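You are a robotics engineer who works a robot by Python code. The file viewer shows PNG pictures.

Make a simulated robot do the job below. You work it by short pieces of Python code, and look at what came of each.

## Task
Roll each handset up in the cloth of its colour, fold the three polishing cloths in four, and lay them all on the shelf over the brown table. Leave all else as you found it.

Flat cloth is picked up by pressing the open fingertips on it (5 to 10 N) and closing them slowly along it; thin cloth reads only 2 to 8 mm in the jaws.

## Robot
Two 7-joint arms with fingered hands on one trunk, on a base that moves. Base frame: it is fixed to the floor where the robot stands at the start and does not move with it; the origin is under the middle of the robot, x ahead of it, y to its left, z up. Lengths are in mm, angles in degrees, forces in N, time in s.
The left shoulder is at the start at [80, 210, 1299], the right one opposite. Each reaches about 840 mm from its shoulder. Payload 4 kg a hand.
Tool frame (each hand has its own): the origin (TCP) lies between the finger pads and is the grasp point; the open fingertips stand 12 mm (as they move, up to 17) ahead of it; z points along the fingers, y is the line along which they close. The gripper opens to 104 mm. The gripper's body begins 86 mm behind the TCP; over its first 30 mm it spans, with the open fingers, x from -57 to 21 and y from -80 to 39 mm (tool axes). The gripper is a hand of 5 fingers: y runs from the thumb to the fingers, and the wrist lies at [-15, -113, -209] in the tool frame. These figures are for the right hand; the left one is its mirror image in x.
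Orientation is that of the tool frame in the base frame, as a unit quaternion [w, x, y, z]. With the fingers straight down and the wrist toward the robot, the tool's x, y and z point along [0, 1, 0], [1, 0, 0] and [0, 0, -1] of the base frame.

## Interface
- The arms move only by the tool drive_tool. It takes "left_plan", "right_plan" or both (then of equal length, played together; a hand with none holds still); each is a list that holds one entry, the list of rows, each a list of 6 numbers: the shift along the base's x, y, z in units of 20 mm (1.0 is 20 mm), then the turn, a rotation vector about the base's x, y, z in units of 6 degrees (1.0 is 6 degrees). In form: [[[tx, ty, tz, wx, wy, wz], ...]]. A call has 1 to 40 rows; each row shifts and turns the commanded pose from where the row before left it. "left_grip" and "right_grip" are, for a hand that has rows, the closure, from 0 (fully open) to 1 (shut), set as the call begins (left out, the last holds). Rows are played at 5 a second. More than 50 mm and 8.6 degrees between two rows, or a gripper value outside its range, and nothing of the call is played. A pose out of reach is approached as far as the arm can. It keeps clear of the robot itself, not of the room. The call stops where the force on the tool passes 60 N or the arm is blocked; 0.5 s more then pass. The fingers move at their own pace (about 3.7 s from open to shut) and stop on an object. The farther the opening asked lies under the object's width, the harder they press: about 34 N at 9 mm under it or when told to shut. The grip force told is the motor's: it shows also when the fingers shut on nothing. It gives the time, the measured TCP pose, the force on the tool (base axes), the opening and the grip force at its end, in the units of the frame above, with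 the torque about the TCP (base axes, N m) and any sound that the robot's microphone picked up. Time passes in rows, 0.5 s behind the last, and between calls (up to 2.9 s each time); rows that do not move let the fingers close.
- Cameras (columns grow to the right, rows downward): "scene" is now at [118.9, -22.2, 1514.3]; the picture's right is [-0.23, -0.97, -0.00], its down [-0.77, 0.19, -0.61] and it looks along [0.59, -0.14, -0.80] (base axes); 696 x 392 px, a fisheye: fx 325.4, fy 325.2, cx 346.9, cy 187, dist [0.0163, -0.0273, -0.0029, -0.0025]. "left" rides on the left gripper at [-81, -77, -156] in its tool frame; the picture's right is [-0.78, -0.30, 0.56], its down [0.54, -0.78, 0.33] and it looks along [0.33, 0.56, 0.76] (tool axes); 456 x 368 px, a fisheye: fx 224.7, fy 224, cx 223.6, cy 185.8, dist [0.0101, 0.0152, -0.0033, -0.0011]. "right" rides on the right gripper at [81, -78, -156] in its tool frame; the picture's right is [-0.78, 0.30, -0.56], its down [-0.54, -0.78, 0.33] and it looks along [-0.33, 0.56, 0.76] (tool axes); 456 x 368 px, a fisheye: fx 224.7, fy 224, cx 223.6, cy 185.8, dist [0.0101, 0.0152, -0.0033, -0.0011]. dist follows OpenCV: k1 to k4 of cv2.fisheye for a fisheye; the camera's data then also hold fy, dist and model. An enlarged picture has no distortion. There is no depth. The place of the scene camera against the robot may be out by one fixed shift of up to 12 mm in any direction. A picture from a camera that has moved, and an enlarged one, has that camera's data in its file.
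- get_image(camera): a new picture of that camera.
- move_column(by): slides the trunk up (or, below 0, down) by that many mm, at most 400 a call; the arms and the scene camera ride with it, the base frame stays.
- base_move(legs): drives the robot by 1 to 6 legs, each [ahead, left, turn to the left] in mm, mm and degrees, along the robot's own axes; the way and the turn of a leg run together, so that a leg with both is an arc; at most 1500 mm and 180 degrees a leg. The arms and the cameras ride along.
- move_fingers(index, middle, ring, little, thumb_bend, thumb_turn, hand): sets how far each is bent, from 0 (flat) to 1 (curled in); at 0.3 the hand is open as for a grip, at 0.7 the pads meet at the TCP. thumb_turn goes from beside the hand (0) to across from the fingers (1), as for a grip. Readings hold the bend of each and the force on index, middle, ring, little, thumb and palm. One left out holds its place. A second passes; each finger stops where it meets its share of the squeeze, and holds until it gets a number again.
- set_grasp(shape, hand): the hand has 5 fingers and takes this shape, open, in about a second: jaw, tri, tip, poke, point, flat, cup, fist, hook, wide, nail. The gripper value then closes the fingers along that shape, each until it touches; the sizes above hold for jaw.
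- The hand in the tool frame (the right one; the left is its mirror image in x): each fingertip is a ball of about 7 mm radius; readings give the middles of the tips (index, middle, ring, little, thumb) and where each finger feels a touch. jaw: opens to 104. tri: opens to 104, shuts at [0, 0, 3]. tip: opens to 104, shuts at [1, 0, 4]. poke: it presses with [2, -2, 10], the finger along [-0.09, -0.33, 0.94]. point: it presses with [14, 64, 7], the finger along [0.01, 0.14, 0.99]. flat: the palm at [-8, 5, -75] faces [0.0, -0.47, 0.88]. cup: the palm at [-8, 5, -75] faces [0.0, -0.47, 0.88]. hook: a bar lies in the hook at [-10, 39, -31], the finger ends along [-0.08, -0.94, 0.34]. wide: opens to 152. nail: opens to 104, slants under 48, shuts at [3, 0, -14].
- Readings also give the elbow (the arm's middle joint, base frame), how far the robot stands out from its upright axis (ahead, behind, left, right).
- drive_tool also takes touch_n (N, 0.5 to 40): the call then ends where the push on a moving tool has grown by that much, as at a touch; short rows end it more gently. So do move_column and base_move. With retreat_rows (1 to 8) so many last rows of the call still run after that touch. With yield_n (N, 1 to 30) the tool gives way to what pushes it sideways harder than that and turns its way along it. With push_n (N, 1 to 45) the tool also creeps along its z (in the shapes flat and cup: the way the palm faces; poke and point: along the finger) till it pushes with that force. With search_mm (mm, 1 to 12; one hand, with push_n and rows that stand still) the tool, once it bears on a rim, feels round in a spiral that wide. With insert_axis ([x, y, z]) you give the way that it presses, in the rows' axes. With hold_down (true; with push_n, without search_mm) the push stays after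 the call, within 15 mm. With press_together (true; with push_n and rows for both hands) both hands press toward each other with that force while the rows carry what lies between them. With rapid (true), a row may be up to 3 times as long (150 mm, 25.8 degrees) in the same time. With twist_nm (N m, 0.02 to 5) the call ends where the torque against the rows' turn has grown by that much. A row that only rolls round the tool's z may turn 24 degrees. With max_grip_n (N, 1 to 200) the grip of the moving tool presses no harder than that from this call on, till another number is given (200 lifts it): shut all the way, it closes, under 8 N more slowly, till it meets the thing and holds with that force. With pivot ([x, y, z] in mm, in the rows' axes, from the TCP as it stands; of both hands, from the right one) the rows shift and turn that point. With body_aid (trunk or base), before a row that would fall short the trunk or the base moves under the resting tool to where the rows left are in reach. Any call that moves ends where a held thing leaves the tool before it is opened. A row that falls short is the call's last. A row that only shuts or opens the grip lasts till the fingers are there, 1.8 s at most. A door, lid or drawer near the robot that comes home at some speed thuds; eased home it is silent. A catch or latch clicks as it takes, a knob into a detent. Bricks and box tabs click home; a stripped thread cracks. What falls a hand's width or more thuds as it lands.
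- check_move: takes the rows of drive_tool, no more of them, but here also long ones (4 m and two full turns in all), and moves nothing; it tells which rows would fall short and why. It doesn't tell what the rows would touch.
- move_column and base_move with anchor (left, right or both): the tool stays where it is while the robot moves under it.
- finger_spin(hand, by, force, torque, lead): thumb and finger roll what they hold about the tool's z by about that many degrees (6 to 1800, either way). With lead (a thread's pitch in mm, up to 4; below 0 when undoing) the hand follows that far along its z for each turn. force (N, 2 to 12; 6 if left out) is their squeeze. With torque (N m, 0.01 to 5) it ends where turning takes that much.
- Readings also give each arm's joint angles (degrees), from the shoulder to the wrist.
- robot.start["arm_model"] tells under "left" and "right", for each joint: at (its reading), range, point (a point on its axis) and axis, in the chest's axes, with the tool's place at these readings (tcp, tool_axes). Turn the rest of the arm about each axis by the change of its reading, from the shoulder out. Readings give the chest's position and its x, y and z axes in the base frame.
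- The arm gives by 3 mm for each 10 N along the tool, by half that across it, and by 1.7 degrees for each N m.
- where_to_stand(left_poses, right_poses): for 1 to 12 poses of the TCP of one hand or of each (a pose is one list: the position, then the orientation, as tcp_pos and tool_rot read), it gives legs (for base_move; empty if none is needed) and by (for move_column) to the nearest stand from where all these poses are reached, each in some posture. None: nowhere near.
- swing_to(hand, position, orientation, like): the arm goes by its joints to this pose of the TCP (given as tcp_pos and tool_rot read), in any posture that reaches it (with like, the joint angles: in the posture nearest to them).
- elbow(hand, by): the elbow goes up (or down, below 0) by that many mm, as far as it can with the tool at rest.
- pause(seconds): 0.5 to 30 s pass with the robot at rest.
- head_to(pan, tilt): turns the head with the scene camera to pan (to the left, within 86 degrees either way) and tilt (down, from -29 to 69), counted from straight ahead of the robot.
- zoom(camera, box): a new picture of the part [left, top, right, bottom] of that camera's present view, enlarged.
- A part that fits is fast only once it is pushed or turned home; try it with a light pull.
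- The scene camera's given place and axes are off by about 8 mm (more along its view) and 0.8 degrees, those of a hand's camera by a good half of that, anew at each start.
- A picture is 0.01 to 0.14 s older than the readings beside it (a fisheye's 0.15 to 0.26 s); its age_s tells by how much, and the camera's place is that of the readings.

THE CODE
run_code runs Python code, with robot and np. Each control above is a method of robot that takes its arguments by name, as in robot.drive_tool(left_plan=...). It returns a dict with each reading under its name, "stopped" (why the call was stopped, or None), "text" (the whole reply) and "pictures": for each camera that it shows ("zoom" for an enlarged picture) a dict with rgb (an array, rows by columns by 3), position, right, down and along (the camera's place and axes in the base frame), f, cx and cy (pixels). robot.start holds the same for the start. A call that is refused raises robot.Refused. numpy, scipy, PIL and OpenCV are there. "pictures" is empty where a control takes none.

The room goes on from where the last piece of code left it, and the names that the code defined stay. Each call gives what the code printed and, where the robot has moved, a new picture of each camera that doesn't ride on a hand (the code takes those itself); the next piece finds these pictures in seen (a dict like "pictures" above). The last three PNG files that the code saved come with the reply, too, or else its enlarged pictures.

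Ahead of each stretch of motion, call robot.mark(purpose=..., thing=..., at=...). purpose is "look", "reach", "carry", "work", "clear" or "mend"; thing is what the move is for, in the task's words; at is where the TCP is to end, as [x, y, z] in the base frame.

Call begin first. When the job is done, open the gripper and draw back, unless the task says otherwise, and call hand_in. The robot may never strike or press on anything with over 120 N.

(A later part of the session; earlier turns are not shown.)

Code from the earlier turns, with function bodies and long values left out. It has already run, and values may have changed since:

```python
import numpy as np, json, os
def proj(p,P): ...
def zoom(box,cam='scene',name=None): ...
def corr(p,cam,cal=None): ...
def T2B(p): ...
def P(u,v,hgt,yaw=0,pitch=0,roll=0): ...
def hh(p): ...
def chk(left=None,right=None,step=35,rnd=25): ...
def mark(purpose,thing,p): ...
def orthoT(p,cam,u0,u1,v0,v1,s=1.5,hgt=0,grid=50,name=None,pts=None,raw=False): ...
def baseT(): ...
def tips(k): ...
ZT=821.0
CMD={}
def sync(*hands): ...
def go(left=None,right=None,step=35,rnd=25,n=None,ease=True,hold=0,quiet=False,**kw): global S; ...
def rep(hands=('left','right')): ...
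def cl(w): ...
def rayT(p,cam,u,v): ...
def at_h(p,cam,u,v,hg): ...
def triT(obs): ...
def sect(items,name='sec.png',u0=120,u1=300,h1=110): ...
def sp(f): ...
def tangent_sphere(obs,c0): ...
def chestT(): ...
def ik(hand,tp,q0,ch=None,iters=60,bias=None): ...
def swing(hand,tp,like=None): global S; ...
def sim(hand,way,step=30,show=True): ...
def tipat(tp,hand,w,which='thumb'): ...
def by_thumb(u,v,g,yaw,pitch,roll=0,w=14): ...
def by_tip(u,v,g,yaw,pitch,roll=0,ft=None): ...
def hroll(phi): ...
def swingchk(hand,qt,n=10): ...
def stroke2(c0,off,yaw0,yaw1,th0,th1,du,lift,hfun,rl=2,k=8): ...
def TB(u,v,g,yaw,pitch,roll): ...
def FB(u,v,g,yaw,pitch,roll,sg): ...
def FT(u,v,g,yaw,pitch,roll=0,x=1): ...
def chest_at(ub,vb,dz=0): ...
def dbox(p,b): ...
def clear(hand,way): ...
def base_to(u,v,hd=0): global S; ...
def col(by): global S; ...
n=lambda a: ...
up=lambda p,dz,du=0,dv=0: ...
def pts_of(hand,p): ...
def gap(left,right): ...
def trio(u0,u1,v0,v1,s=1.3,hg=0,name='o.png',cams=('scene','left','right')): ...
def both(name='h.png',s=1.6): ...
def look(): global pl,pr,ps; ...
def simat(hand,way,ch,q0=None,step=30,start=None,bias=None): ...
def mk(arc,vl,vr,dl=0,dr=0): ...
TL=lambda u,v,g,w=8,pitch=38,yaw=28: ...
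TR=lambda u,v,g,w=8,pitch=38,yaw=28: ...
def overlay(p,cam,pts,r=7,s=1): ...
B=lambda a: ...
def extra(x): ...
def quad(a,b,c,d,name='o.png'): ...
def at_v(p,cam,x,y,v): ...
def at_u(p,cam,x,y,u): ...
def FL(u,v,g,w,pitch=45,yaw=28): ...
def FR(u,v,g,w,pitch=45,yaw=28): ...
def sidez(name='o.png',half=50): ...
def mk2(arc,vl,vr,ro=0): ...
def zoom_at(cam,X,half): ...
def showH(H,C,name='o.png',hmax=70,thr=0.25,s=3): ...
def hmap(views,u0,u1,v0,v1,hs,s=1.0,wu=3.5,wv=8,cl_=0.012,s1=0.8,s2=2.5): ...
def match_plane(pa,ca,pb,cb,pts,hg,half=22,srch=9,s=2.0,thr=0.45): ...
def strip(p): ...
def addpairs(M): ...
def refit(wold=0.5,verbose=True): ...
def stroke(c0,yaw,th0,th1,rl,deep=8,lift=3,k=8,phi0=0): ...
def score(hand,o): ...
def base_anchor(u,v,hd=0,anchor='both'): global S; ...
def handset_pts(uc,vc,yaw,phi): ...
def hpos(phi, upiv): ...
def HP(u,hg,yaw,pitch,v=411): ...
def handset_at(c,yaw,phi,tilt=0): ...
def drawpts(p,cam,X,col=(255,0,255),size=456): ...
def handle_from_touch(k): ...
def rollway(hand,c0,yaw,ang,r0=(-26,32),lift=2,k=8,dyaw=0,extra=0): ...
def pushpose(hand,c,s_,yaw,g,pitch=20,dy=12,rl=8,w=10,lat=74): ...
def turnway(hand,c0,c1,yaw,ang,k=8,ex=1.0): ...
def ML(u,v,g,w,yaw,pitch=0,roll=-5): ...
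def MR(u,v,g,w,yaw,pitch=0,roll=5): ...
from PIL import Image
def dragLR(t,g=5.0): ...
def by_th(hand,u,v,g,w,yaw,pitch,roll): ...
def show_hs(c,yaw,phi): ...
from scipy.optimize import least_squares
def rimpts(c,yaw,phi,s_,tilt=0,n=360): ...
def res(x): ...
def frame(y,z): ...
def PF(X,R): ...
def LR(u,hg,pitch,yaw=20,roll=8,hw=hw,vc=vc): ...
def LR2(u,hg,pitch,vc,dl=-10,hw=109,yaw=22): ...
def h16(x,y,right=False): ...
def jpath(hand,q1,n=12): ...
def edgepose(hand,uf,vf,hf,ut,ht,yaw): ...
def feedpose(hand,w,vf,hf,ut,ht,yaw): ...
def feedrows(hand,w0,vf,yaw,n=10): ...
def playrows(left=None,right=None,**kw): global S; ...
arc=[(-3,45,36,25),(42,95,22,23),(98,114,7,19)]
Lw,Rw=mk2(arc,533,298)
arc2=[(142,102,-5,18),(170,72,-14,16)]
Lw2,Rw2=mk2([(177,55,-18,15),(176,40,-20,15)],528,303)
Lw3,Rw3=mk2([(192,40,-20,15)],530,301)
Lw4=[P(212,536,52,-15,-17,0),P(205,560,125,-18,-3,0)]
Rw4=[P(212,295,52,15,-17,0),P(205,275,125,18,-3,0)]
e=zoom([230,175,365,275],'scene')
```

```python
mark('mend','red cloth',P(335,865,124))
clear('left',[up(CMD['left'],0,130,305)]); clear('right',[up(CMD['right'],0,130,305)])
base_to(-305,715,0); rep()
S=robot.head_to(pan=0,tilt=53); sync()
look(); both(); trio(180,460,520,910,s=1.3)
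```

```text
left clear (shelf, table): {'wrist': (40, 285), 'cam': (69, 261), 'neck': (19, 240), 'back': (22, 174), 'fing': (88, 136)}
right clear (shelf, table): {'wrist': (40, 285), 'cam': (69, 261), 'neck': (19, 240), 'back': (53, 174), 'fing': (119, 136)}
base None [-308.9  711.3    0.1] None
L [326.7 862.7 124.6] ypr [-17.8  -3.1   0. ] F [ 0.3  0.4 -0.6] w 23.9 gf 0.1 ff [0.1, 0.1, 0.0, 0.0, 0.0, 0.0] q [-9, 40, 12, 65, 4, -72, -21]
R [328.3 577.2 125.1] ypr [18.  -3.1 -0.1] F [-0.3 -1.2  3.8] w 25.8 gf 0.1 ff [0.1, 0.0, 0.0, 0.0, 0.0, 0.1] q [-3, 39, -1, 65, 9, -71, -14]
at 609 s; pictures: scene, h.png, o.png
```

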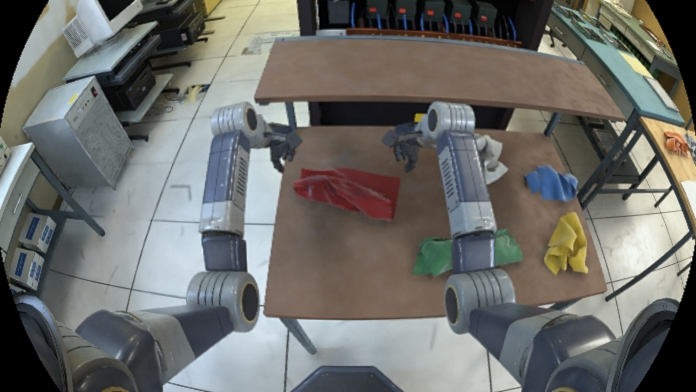

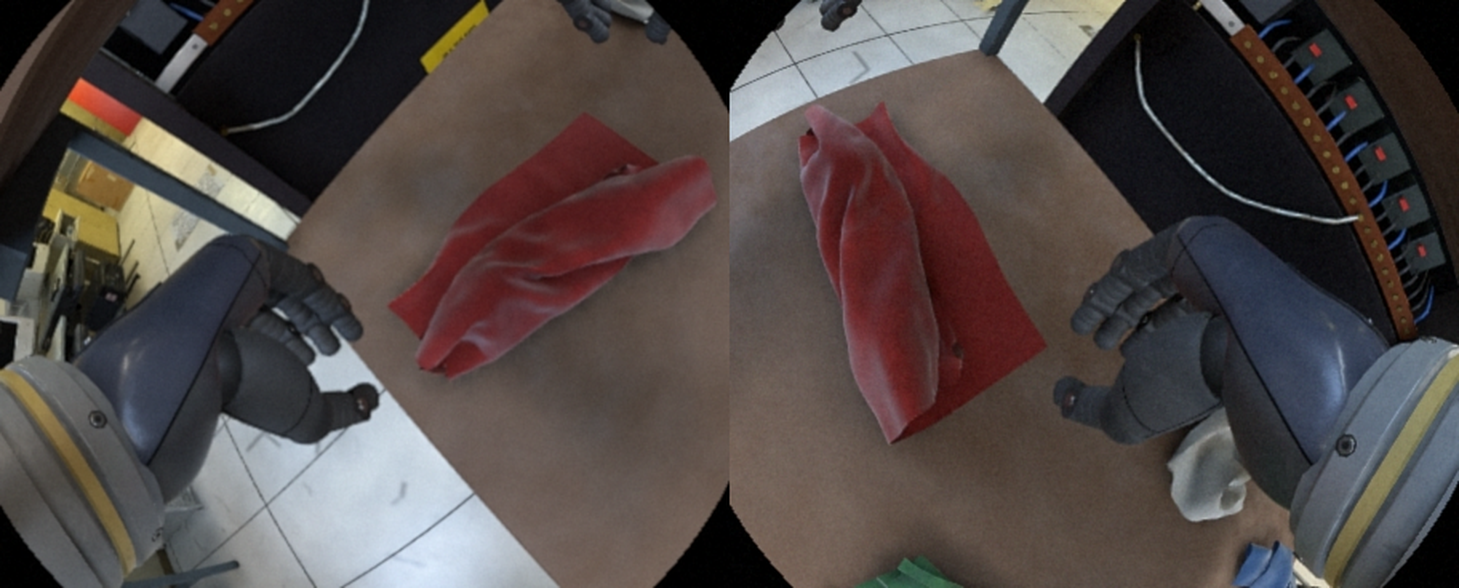

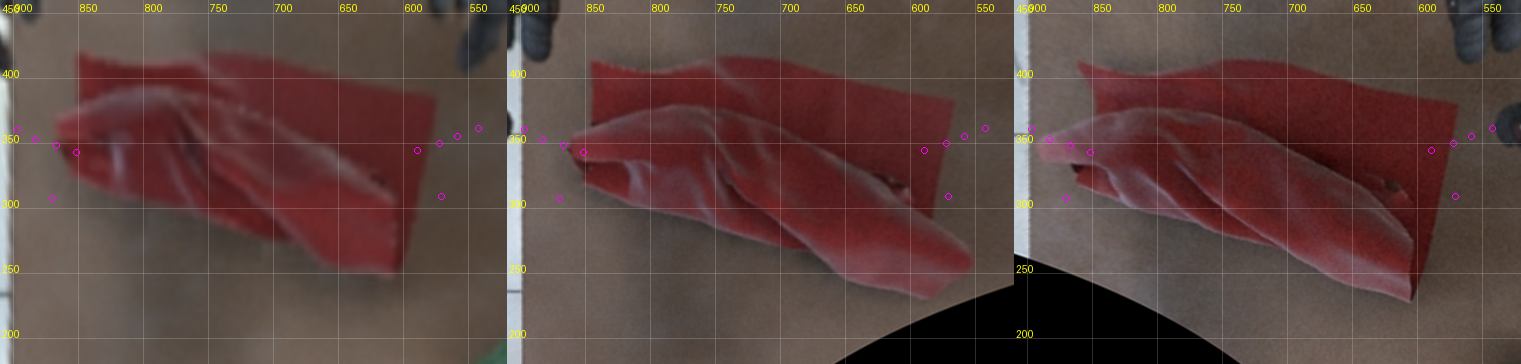

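```python
zb=zoom([100,150,260,300],'right')
orthoT(zb,'right',280,410,540,670,s=5,hgt=1,grid=10).save('o.png')
R0=MR(371,589,5.0,42,6)
Rw=[P(330,590,70,10,0,4),up(R0,25),R0]
Lw=[P(270,875,130,-12,8,0)]
print(hh(R0[0])); print(score('right',sim('right',Rw))); clear('right',Rw); r=chk(right=Rw)
```

```text
[341.7 596.6   9.9]
end [ -6.  36.   1.  46.   5. -45.  -2.   0.] min [ -6.  35.  -1.  46.   5. -71. -15.   0.] max [ -2.  40.   1.  64.   9. -45.  -1.   0.] elbow [-66.1 522.8 239.4]
(44, 6, 0)
right clear (shelf, table): {'wrist': (47, 162), 'cam': (76, 148), 'neck': (25, 120), 'back': (53, 57), 'fing': (119, 22)}
every row is in reach
right fingertips at the last pose, as now bent (base frame): [[1090.0, -284.0, 828.0], [1073.0, -285.0, 826.0], [1057.0, -286.0, 829.0], [1040.0, -289.0, 839.0], [1082.0, -246.0, 828.0]]
at 609 s; pictures: scene, o.png
```

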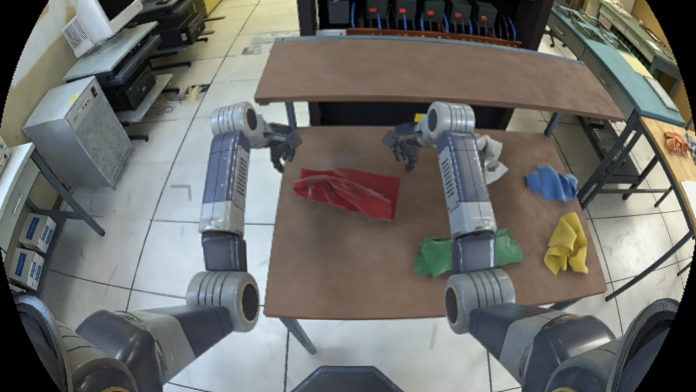

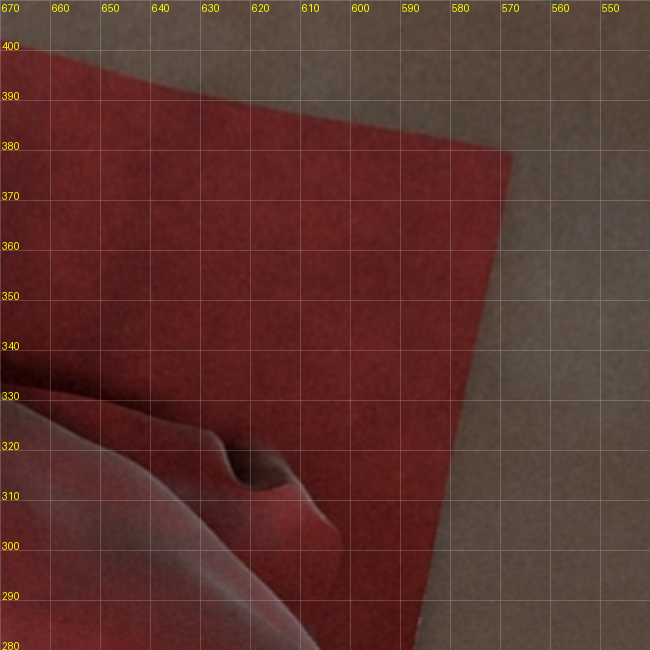

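```python
R0=MR(371,587,4.6,40,5)
mark('mend','red cloth',R0)
go(right=[P(332,588,70,10,0,4),up(R0,25),up(R0,5)],left=[P(240,880,135,-15,10,0)],step=22,right_grip=1-40/104,left_grip=1-44/104)
go(right=[R0],n=1,hold=2)
print(np.round(tips('right'),1))
```

```text
L [240.  880.4 135.7] ypr [-15.2  10.    0.1] F [ 1.7 -0.4 -0.8] w 42.2 gf 0.1 ff [0.1, 0.0, 0.1, 0.1, 0.0, 0.0] q [-11, 14, 15, 97, 12, -66, -21]
R [342.6 595.2  14.9] ypr [ 5.1 -0.   4.8] F [1.2 1.3 1.2] w 40.3 gf 0.0 ff [0.0, 0.1, 0.0, 0.1, 0.0, 0.0] q [-6, 36, 1, 48, 4, -46, 0]
R [343.5 595.1  12. ] ypr [5.  0.3 4.7] F [ 0.9 -0.2  6.2] w 41.0 gf 0.0 ff [0.0, 0.0, 0.1, 0.0, 0.1, 0.1] q [-6, 36, 1, 47, 4, -45, 0]
[[369.8 603.7   8.9]
 [370.7 587.4   8.7]
 [373.2 571.6   9.8]
 [376.2 554.5  20.7]
 [315.5 593.6   9. ]]
at 612 s; pictures: scene
```

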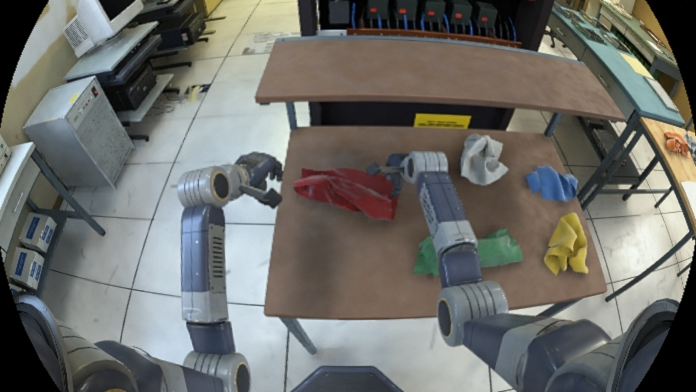

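```python
go(right=[R0],n=1,hold=8,right_grip=1,max_grip_n=16)
go(right=[P(338,597,45,5,3,5)],step=14)
look(); zb=zoom([100,150,300,310],'right'); Image.fromarray(zb['rgb']).resize((800,800),Image.LANCZOS).save('q.png')
```

```text
R [343.7 595.2  12.8] ypr [5.  0.2 4.7] F [ 1.2 -1.2  7.2] w 0.0 gf 15.6 ff [0.1, 0.0, 0.1, 0.1, 0.0, 0.1] q [-6, 36, 1, 47, 4, -45, 0]
R [338.  596.9  45.1] ypr [5.  2.8 4.8] F [ 1.1 -0.2  0.6] w 0.0 gf 15.6 ff [0.0, 0.0, 0.0, 0.1, 0.0, 0.1] q [-7, 33, 1, 57, 4, -50, 1]
at 617 s; pictures: scene, q.png
```

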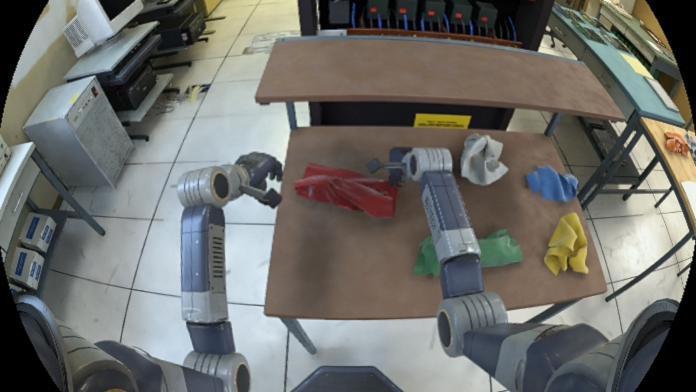

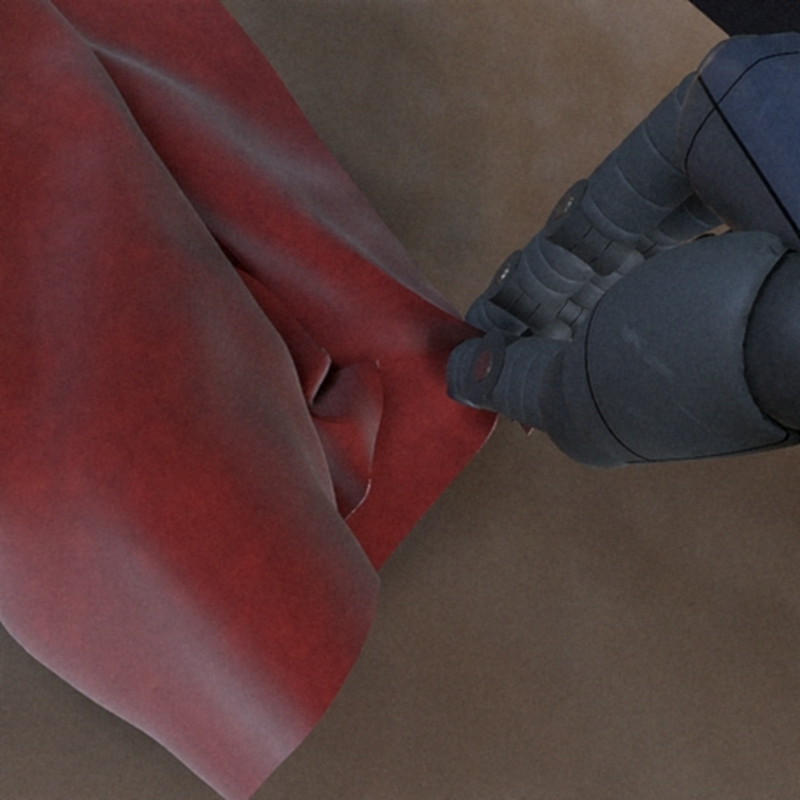

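```python
Rw=[P(310,610,120,7,12,5),P(285,630,215,9,26,5)]
clear('right',Rw)
go(right=Rw,step=13)
look(); both()
```

```text
right clear (shelf, table): {'wrist': (75, 191), 'cam': (107, 179), 'neck': (86, 151), 'back': (38, 93), 'fing': (28, 59)}
R [284.9 630.9 215. ] ypr [ 9.3 26.1  4.8] F [-0.7 -0.  -0.8] w 0.0 gf 17.0 ff [0.0, 0.0, 0.0, 0.1, 0.1, 0.1] q [-10, 17, -1, 99, 3, -53, 3]
at 621 s; pictures: scene, h.png
```

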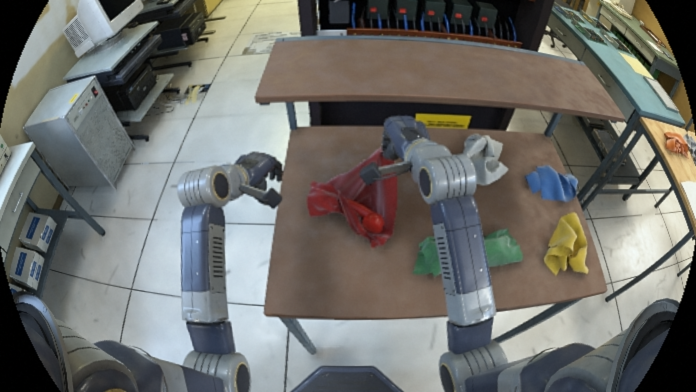

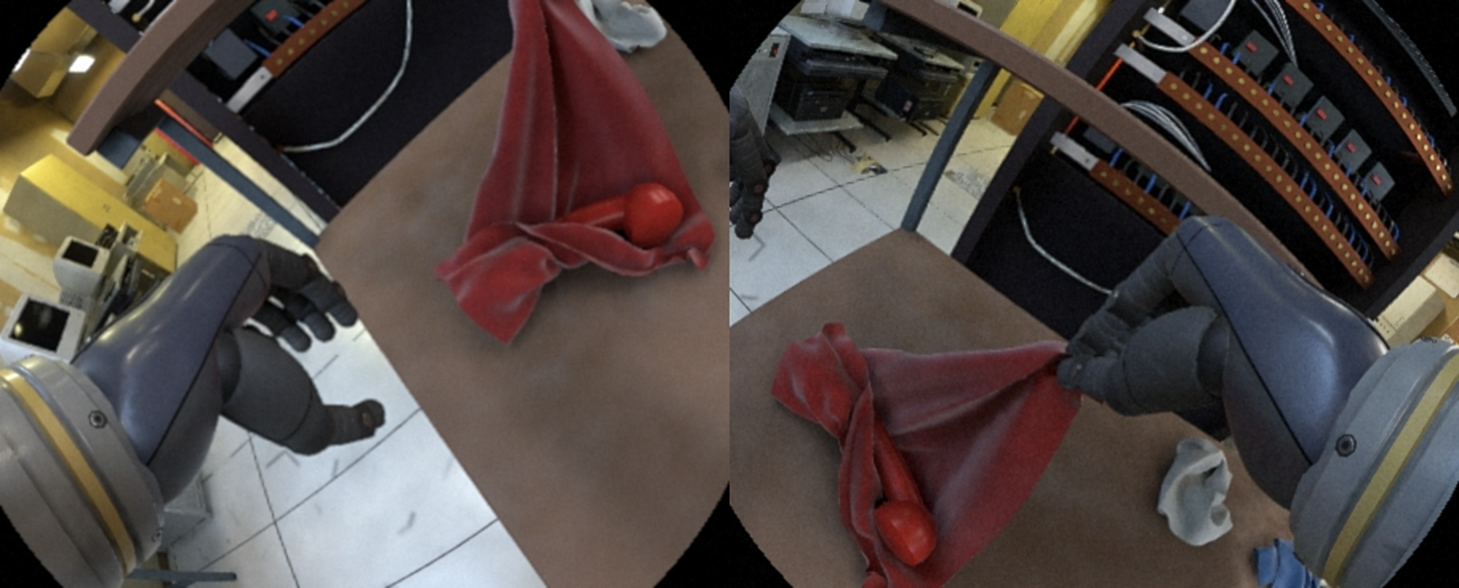

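```python
Rw=[P(272,645,310,9,44,5)]
clear('right',Rw)
go(right=Rw,step=13)
look(); both(); e=zoom([280,130,440,270],'scene'); Image.fromarray(e['rgb']).save('e.png')
```

```text
right clear (shelf, table): {'wrist': (183, 296), 'cam': (177, 303), 'neck': (133, 280), 'back': (43, 256), 'fing': (19, 239)}
R [271.8 645.1 310.4] ypr [ 8.8 44.1  4.9] F [1.9 0.9 0.2] w 0.0 gf 16.1 ff [0.1, 0.0, 0.0, 0.1, 0.0, 0.0] q [-13, 13, -2, 110, -3, -42, 7]
at 624 s; pictures: scene, h.png, e.png
```

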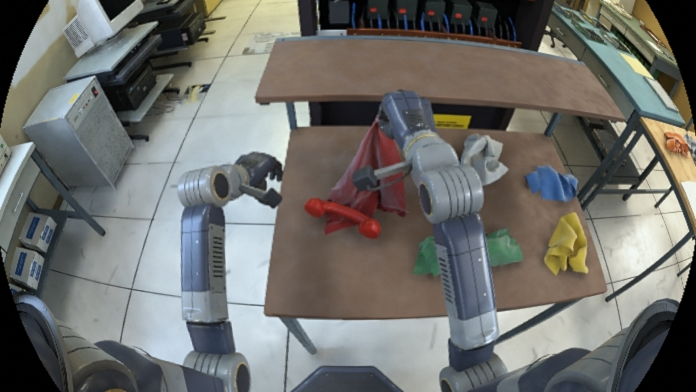

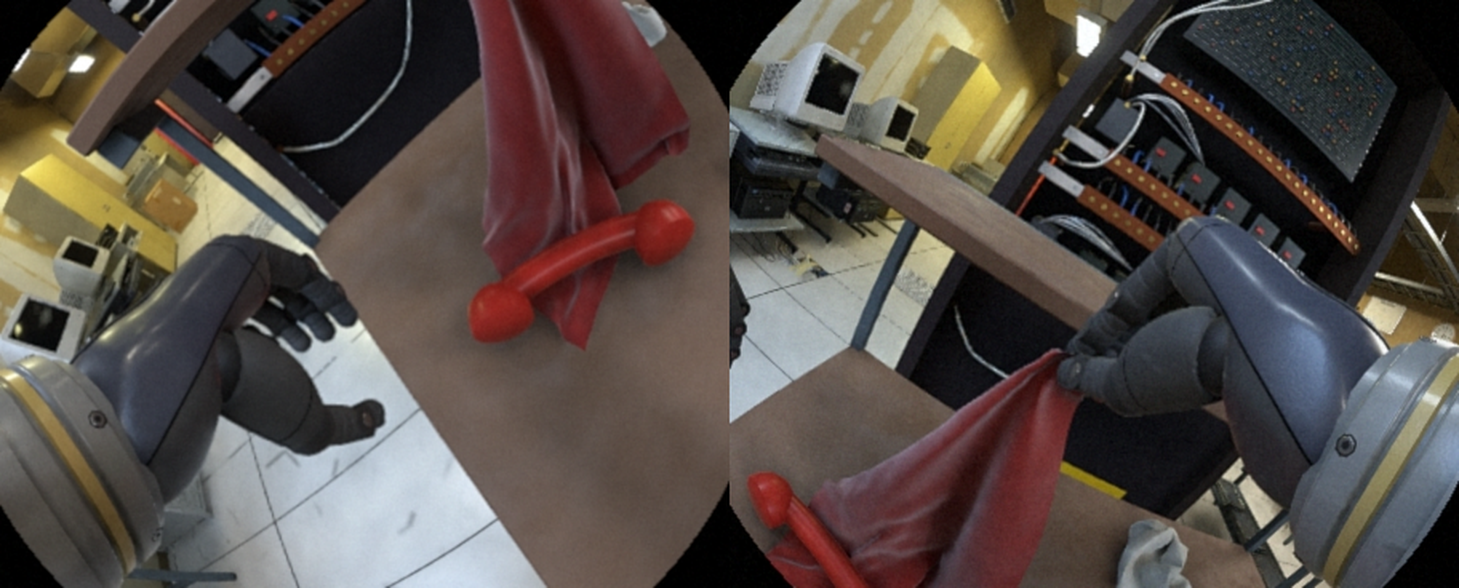

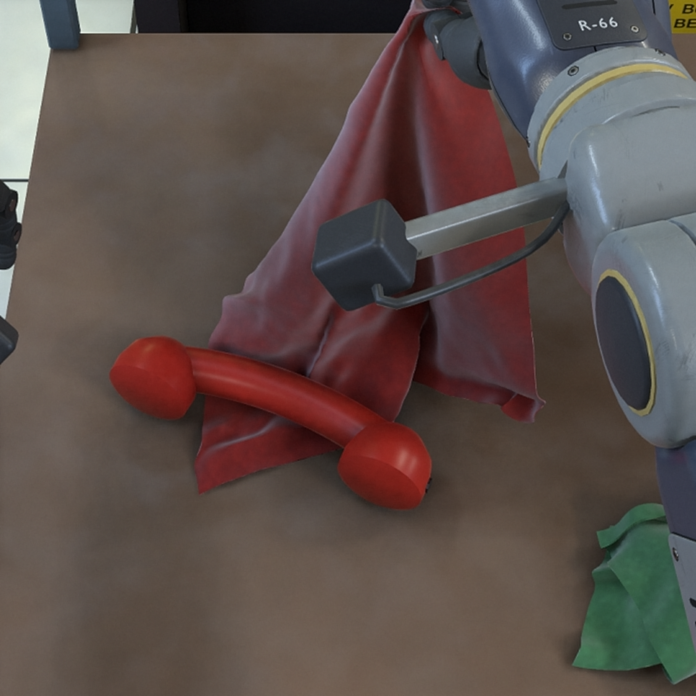

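```python
Rw=[P(250,660,400,9,58,5)]
go(right=Rw,step=14)
look(); e=zoom([280,150,410,260],'scene'); zl=zoom([260,90,456,260],'left')
Image.fromarray(e['rgb']).save('e.png'); both()
```

```text
R [249.6 660.7 400.3] ypr [ 9.3 58.1  4.7] F [-0.1 -0.8 -1.9] w 0.0 gf 16.5 ff [0.0, 0.1, 0.0, 0.0, 0.0, 0.0] q [-16, 14, -3, 118, -11, -38, 12]
at 628 s; pictures: scene, e.png, h.png
```

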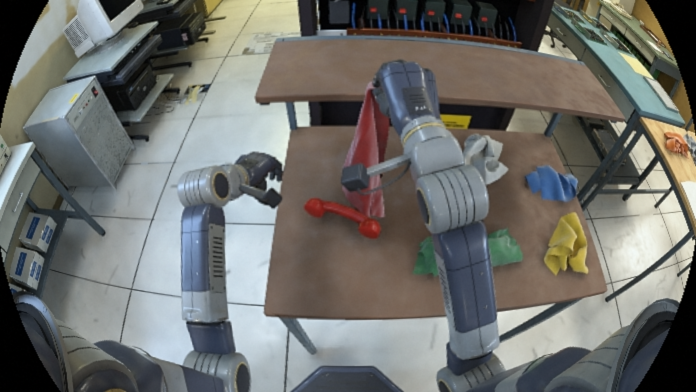

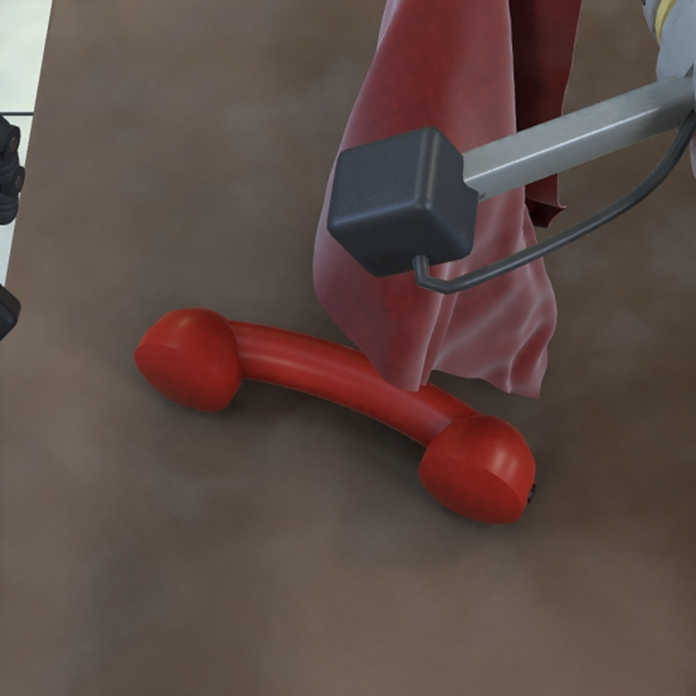

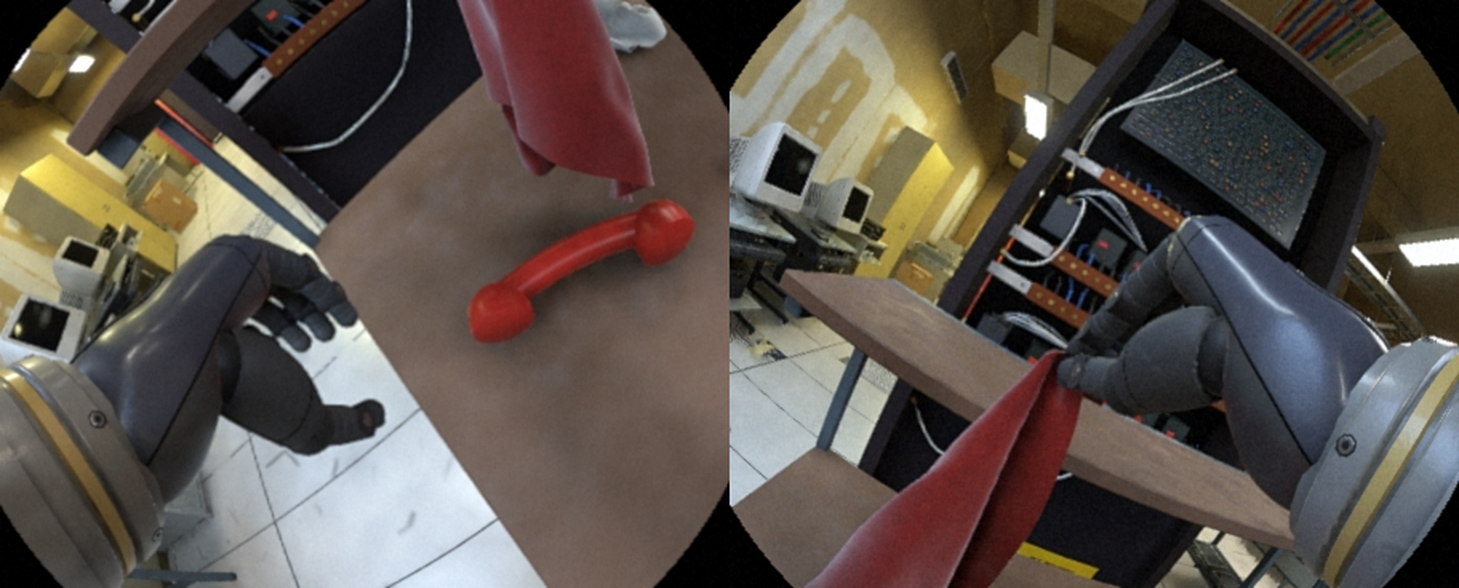

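```python
qe=corr(e,'scene')
rimR=np.array([(421,462),(432,452),(455,453),(485,466),(512,486),(526,505),(518,520),(490,524),(458,512),(432,492)])
rimL=np.array([(137,356),(146,345),(168,347),(198,362),(222,382),(232,400),(222,411),(196,410),(165,395),(143,374)])
def res(x):
    out=[]
    for rim,s_ in ((rimR,-74),(rimL,74)):
        c=np.array([x[0],x[1],0.]); Pp=rimpts(c,x[2],x[3],s_,n=1440); Pp[:,2]-=Pp[:,2].min()
        uv=proj(qe,T2B(Pp+[0,0,ZT])); out+=list(np.min(np.linalg.norm(uv[None]-rim[:,None],axis=2),axis=1))
    return out
r=least_squares(res,[250,725,-24,110],diff_step=1e-3); print(r.x,np.round(r.fun,1))
hz=-rimpts(np.zeros(3),0,r.x[3],0)[:,2].min(); print('handle h',hz)
show_hs([r.x[0],r.x[1],hz],r.x[2],r.x[3])
```

```text
[259.8 719.4 -23.2  89.7] [1.  4.  2.8 0.3 1.8 0.5 0.9 1.8 1.  0.3 3.7 1.4 1.3 2.3 1.4 0.7 0.2 0.3
 0.2 1.5]
handle h 26.167414277196443
at 628 s; pictures: o.png
```

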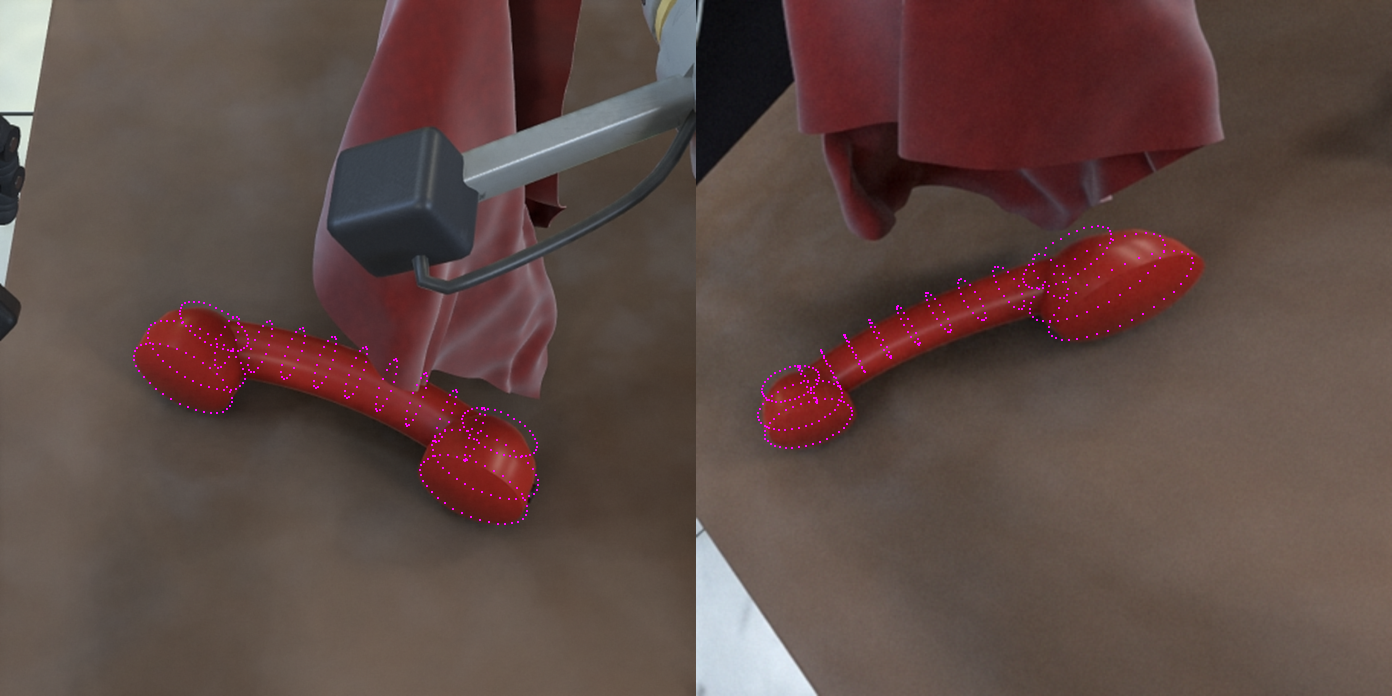

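```python
G0=P(252.5,706,28,-23,-22,0); zg=G0[1].apply([0,0,1]); Gp=(G0[0]-zg*48,G0[1])
Rp=P(262,455,445,3,68,5)
Lw=[P(262,800,125,-20,-8,0),Gp]; Rw=[P(252,590,440,6,65,5),Rp]
Lc=[G0,P(245,708,60,-20,-12,0),P(205,715,76,-8,20,0),P(172,722,66,0,52,0),P(172,722,48,1,57,0)]
print(score('left',sim('left',Lw+Lc)),score('right',sim('right',Rw))); clear('left',Lw+Lc); gap(Lw,Rw)
mark('mend','red handset',G0)
go(left=Lw,right=Rw,step=28,left_grip=1-42/104)
look(); zl=zoom([160,160,380,360],'left'); e=zoom([280,150,410,260],'scene')
show_hs([256,718,25],-23.2,90)
```

```text
end [ -47.   -0.   -3.   61. -115.  -59.  127.    0.] min [ -47.   -4.   -3.   40. -115.  -80.  -20.    0.] max [-11.  49.  15.  96.  12. -37. 127.   0.] elbow [-242.   940.6  193.4]
end [ 19.  16.   2. 116.  49. -36. -34.   0.] min [-16.  14.  -3. 116. -10. -37. -34.   0.] max [ 19.  16.   2. 121.  49. -33.  11.   0.] elbow [-164.8  483.9  200.4]
(35, 17, 0) (26, 10, 0)
left clear (shelf, table): {'wrist': (34, 38), 'cam': (101, 44), 'neck': (54, 35), 'back': (70, 62), 'fing': (100, 32)}
hand gap min 155 at 0 end 205
L [268.6 698.8  72.7] ypr [-22.9 -21.9   0. ] F [ 0.4  0.8 -0.9] w 42.2 gf 0.1 ff [0.0, 0.1, 0.0, 0.0, 0.1, 0.0] q [-25, 50, 5, 42, -3, -76, -2]
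R [261.8 455.7 444.9] ypr [ 3.2 68.   4.8] F [-2.1  1.1  0.1] w 0.0 gf 16.8 ff [0.0, 0.1, 0.0, 0.1, 0.0, 0.0] q [19, 16, 2, 117, 49, -36, -33]
at 632 s; pictures: scene, o.png
```

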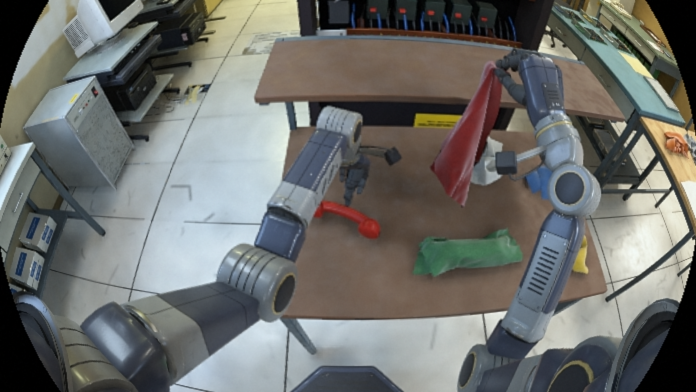

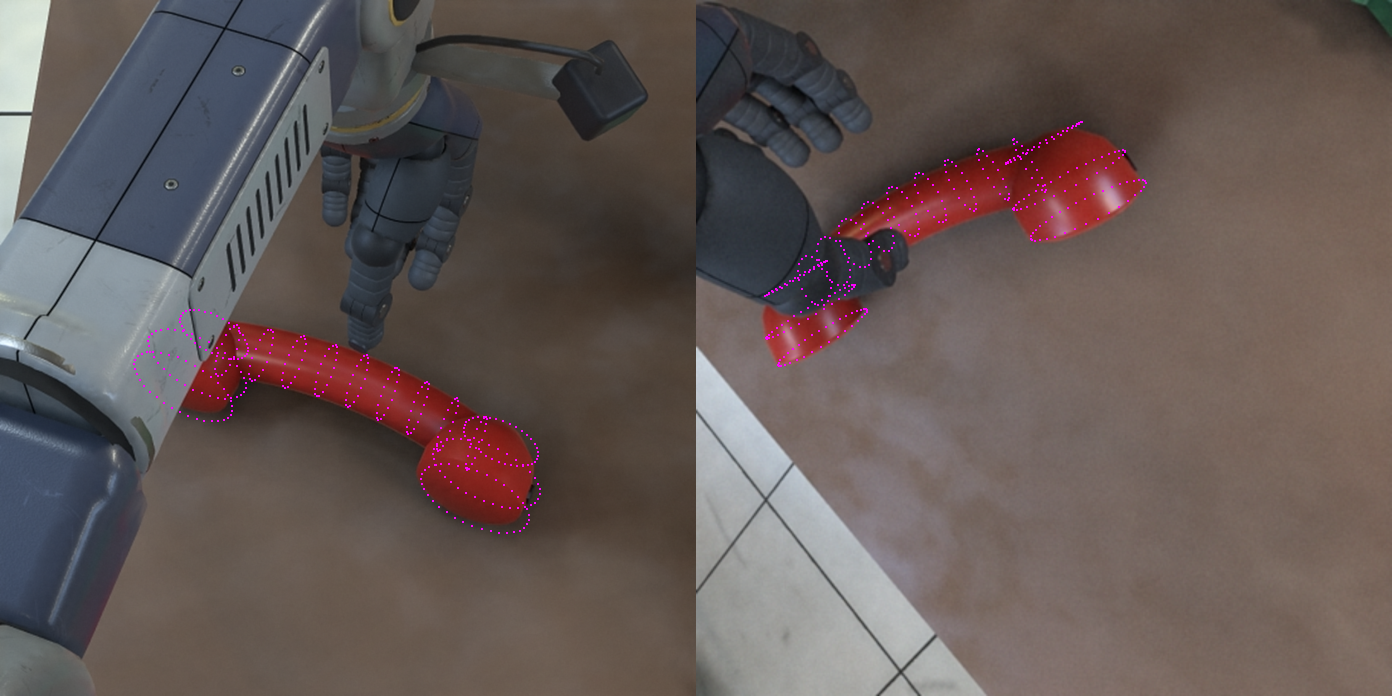

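```python
G0=P(251.5,706,28,-23,-22,0)
go(left=[G0],step=20,quiet=True)
go(left=[G0],n=1,hold=6,left_grip=1,max_grip_n=12)
print(np.round(tips('left'),1))
Lc=[P(246,708,58,-20,-13,0),P(205,716,76,-8,20,0),P(170,722,66,0,50,0)]
mark('mend','red handset',P(150,722,42))
go(left=Lc,step=25)
look(); zl=zoom([160,140,360,340],'left'); e=zoom([280,185,410,295],'scene')
print(np.round(tips('left'),1))
Image.fromarray(np.hstack([np.array(Image.fromarray(zl['rgb']).resize((696,696))),e['rgb']])).save('q.png')
```

```text
L [251.4 705.7  28.1] ypr [-22.9 -21.8  -0.1] F [-0.9 -0.  -0.5] w 23.2 gf 11.7 ff [6.3, 3.3, 2.0, 0.1, 11.1, 0.1] q [-25, 44, 5, 42, -3, -71, -2]
[[264.9 693.4  16. ]
 [271.  708.4  16.9]
 [278.1 724.   19.6]
 [287.4 736.6  33.3]
 [233.5 712.9  33.4]]
L [169.6 722.1  67.1] ypr [-0.4 50.1  0.1] F [-0.9  0.3 -1.6] w 23.6 gf 11.9 ff [6.0, 2.6, 2.1, 0.0, 12.2, 0.0] q [-43, -4, -5, 75, -104, -50, 113]
[[185.  716.3  79. ]
 [185.2 733.2  79.1]
 [183.3 749.2  81.1]
 [171.4 764.5  88.9]
 [158.  722.7  49.5]]
at 642 s; pictures: scene, q.png
```

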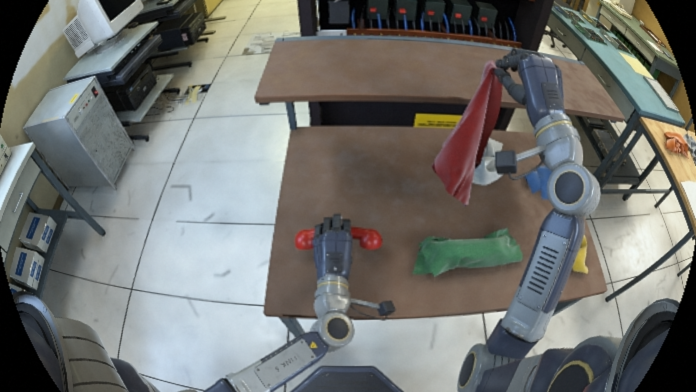

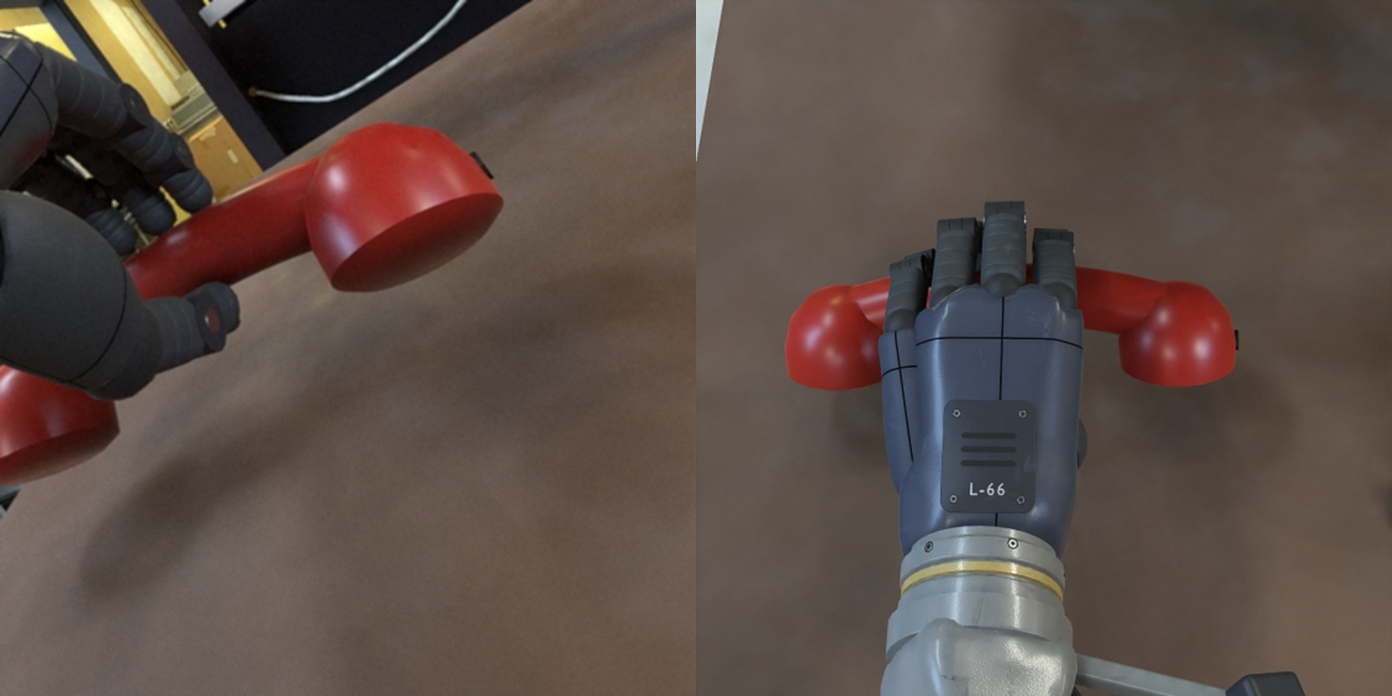

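```python
go(left=[P(172,722,58,0,55,0),P(172,722,45.5,0,57,0)],step=10,hold=1)
Le=P(150,722,42,0,42,0)
go(left=[P(169,722,45,0,55,0),P(160,722,43,0,49,0),Le],n=5,ease=False,left_grip=1-48/104)
look(); zl=zoom([160,140,360,340],'left'); e=zoom([280,185,410,295],'scene')
Image.fromarray(np.hstack([np.array(Image.fromarray(zl['rgb']).resize((696,696))),e['rgb']])).save('q.png')
```

```text
L [171.4 721.6  48.1] ypr [-0.5 57.2  0.4] F [-0.5  1.9  4.2] w 24.7 gf 11.6 ff [6.2, 3.0, 2.3, 1.1, 10.8, 0.1] q [-44, -1, -5, 62, -117, -57, 128]
L [150.  722.5  42.1] ypr [-0.1 41.8 -0. ] F [0.3 0.8 0.3] w 48.3 gf 0.0 ff [0.0, 0.0, 0.0, 0.0, 0.1, 0.0] q [-43, -6, -7, 78, -92, -48, 105]
at 645 s; pictures: scene, q.png
```

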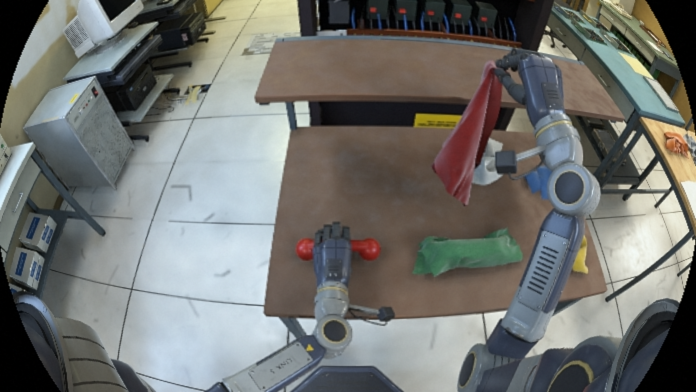

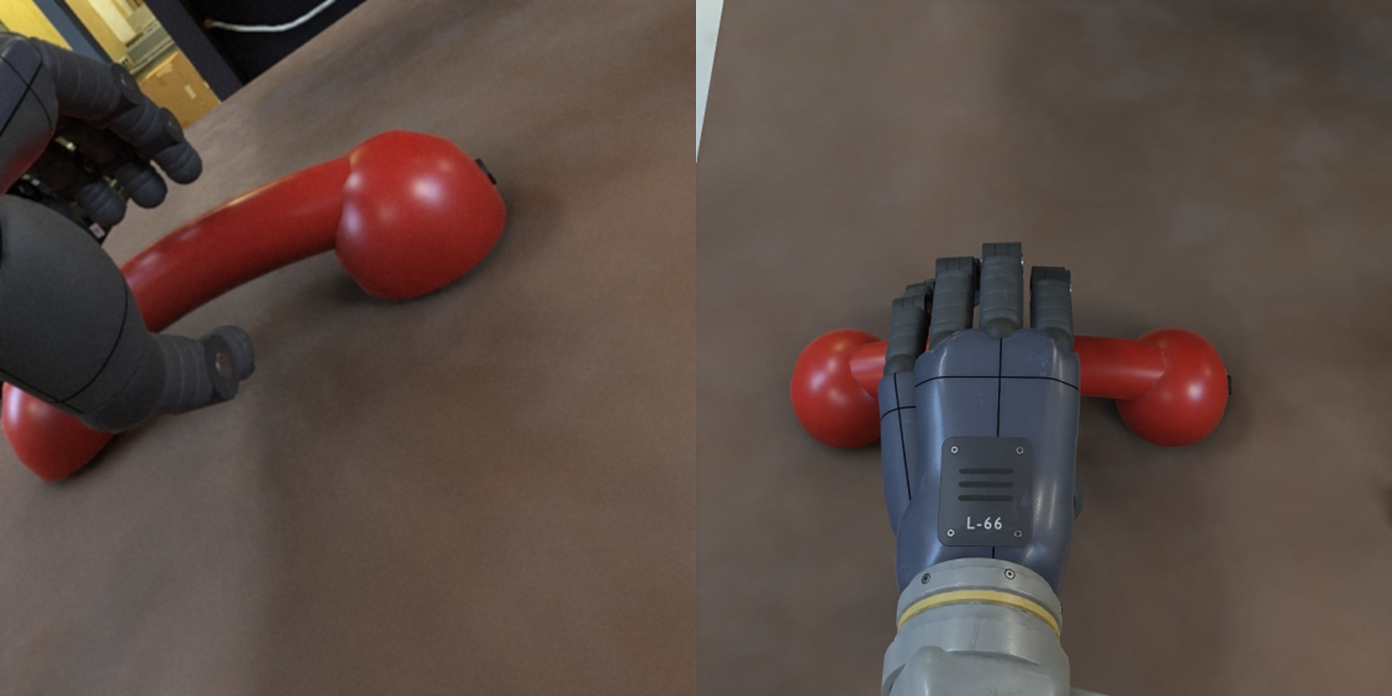

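```python
Lw=[P(128,722,80,2,38,0),P(175,735,150,10,18,-12),P(235,670,255,5,5,-48)]
print(score('left',sim('left',Lw))); clear('left',Lw); gap(Lw,[CMD['right']])
mark('reach','red cloth',Lw[-1])
go(left=Lw,step=32,left_grip=1-42/104)
look(); both(); e=zoom([400,50,560,215],'scene'); Image.fromarray(e['rgb']).save('e.png')
```

```text
end [-24.  21.   8.  99.  20. -63.  35.   0.] min [-43.  -8.  -9.  77. -92. -63.  35.   0.] max [-24.  21.   8. 106.  20. -48. 105.   0.] elbow [-146.   885.2  207. ]
(41, 13, 0)
left clear (shelf, table): {'wrist': (189, 87), 'cam': (194, 82), 'neck': (150, 70), 'back': (70, 73), 'fing': (53, 69)}
hand gap min 148 at 20 end 172
L [235.2 669.9 256.2] ypr [  5.1   4.9 -48. ] F [ 0.9 -0.3 -2.6] w 41.8 gf 0.0 ff [0.0, 0.0, 0.0, 0.1, 0.1, 0.1] q [-26, 21, 11, 99, 19, -63, 34]
at 649 s; pictures: scene, h.png, e.png
```

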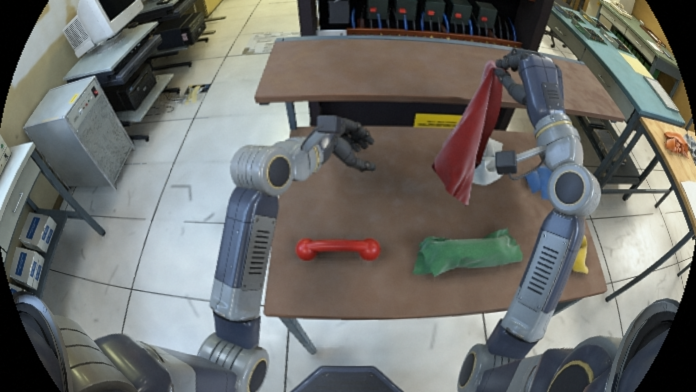

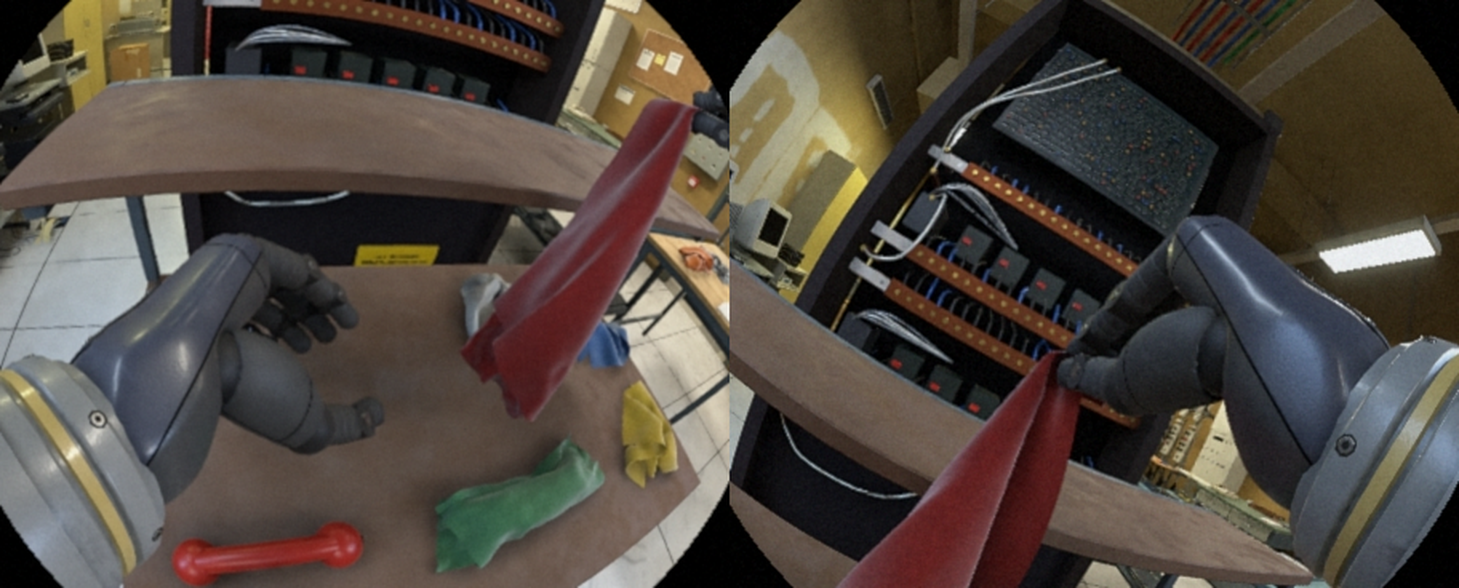

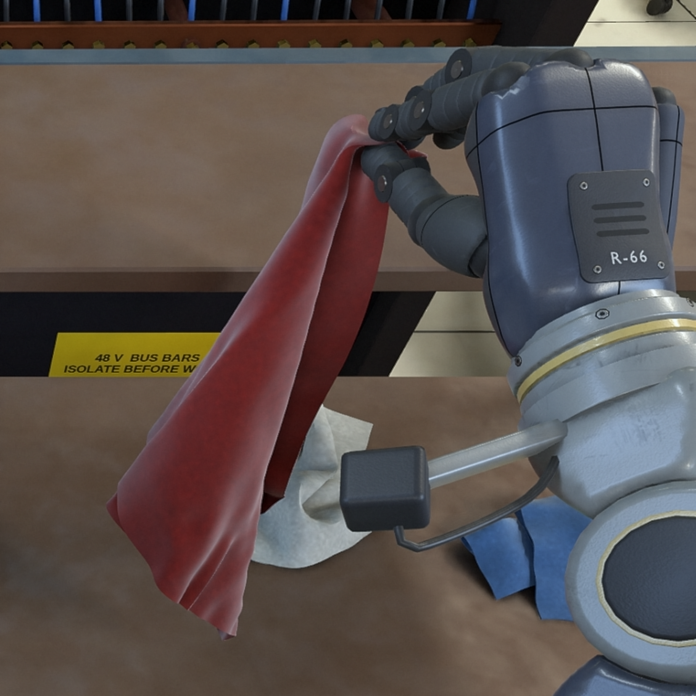

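```python
zl=zoom([275,160,385,270],'left'); e=zoom([420,135,495,210],'scene')
gam=lambda a:np.clip((a/255.)**0.7*255,0,255).astype(np.uint8)
Image.fromarray(gam(np.hstack([np.array(Image.fromarray(zl['rgb']).resize((696,696),Image.LANCZOS)),e['rgb']]))).save('q.png')
zl2=zoom([270,50,456,270],'left'); Image.fromarray(gam(zl2['rgb'])).resize((912,912),Image.LANCZOS).save('e.png')
```

```text
at 649 s; pictures: q.png, e.png
```

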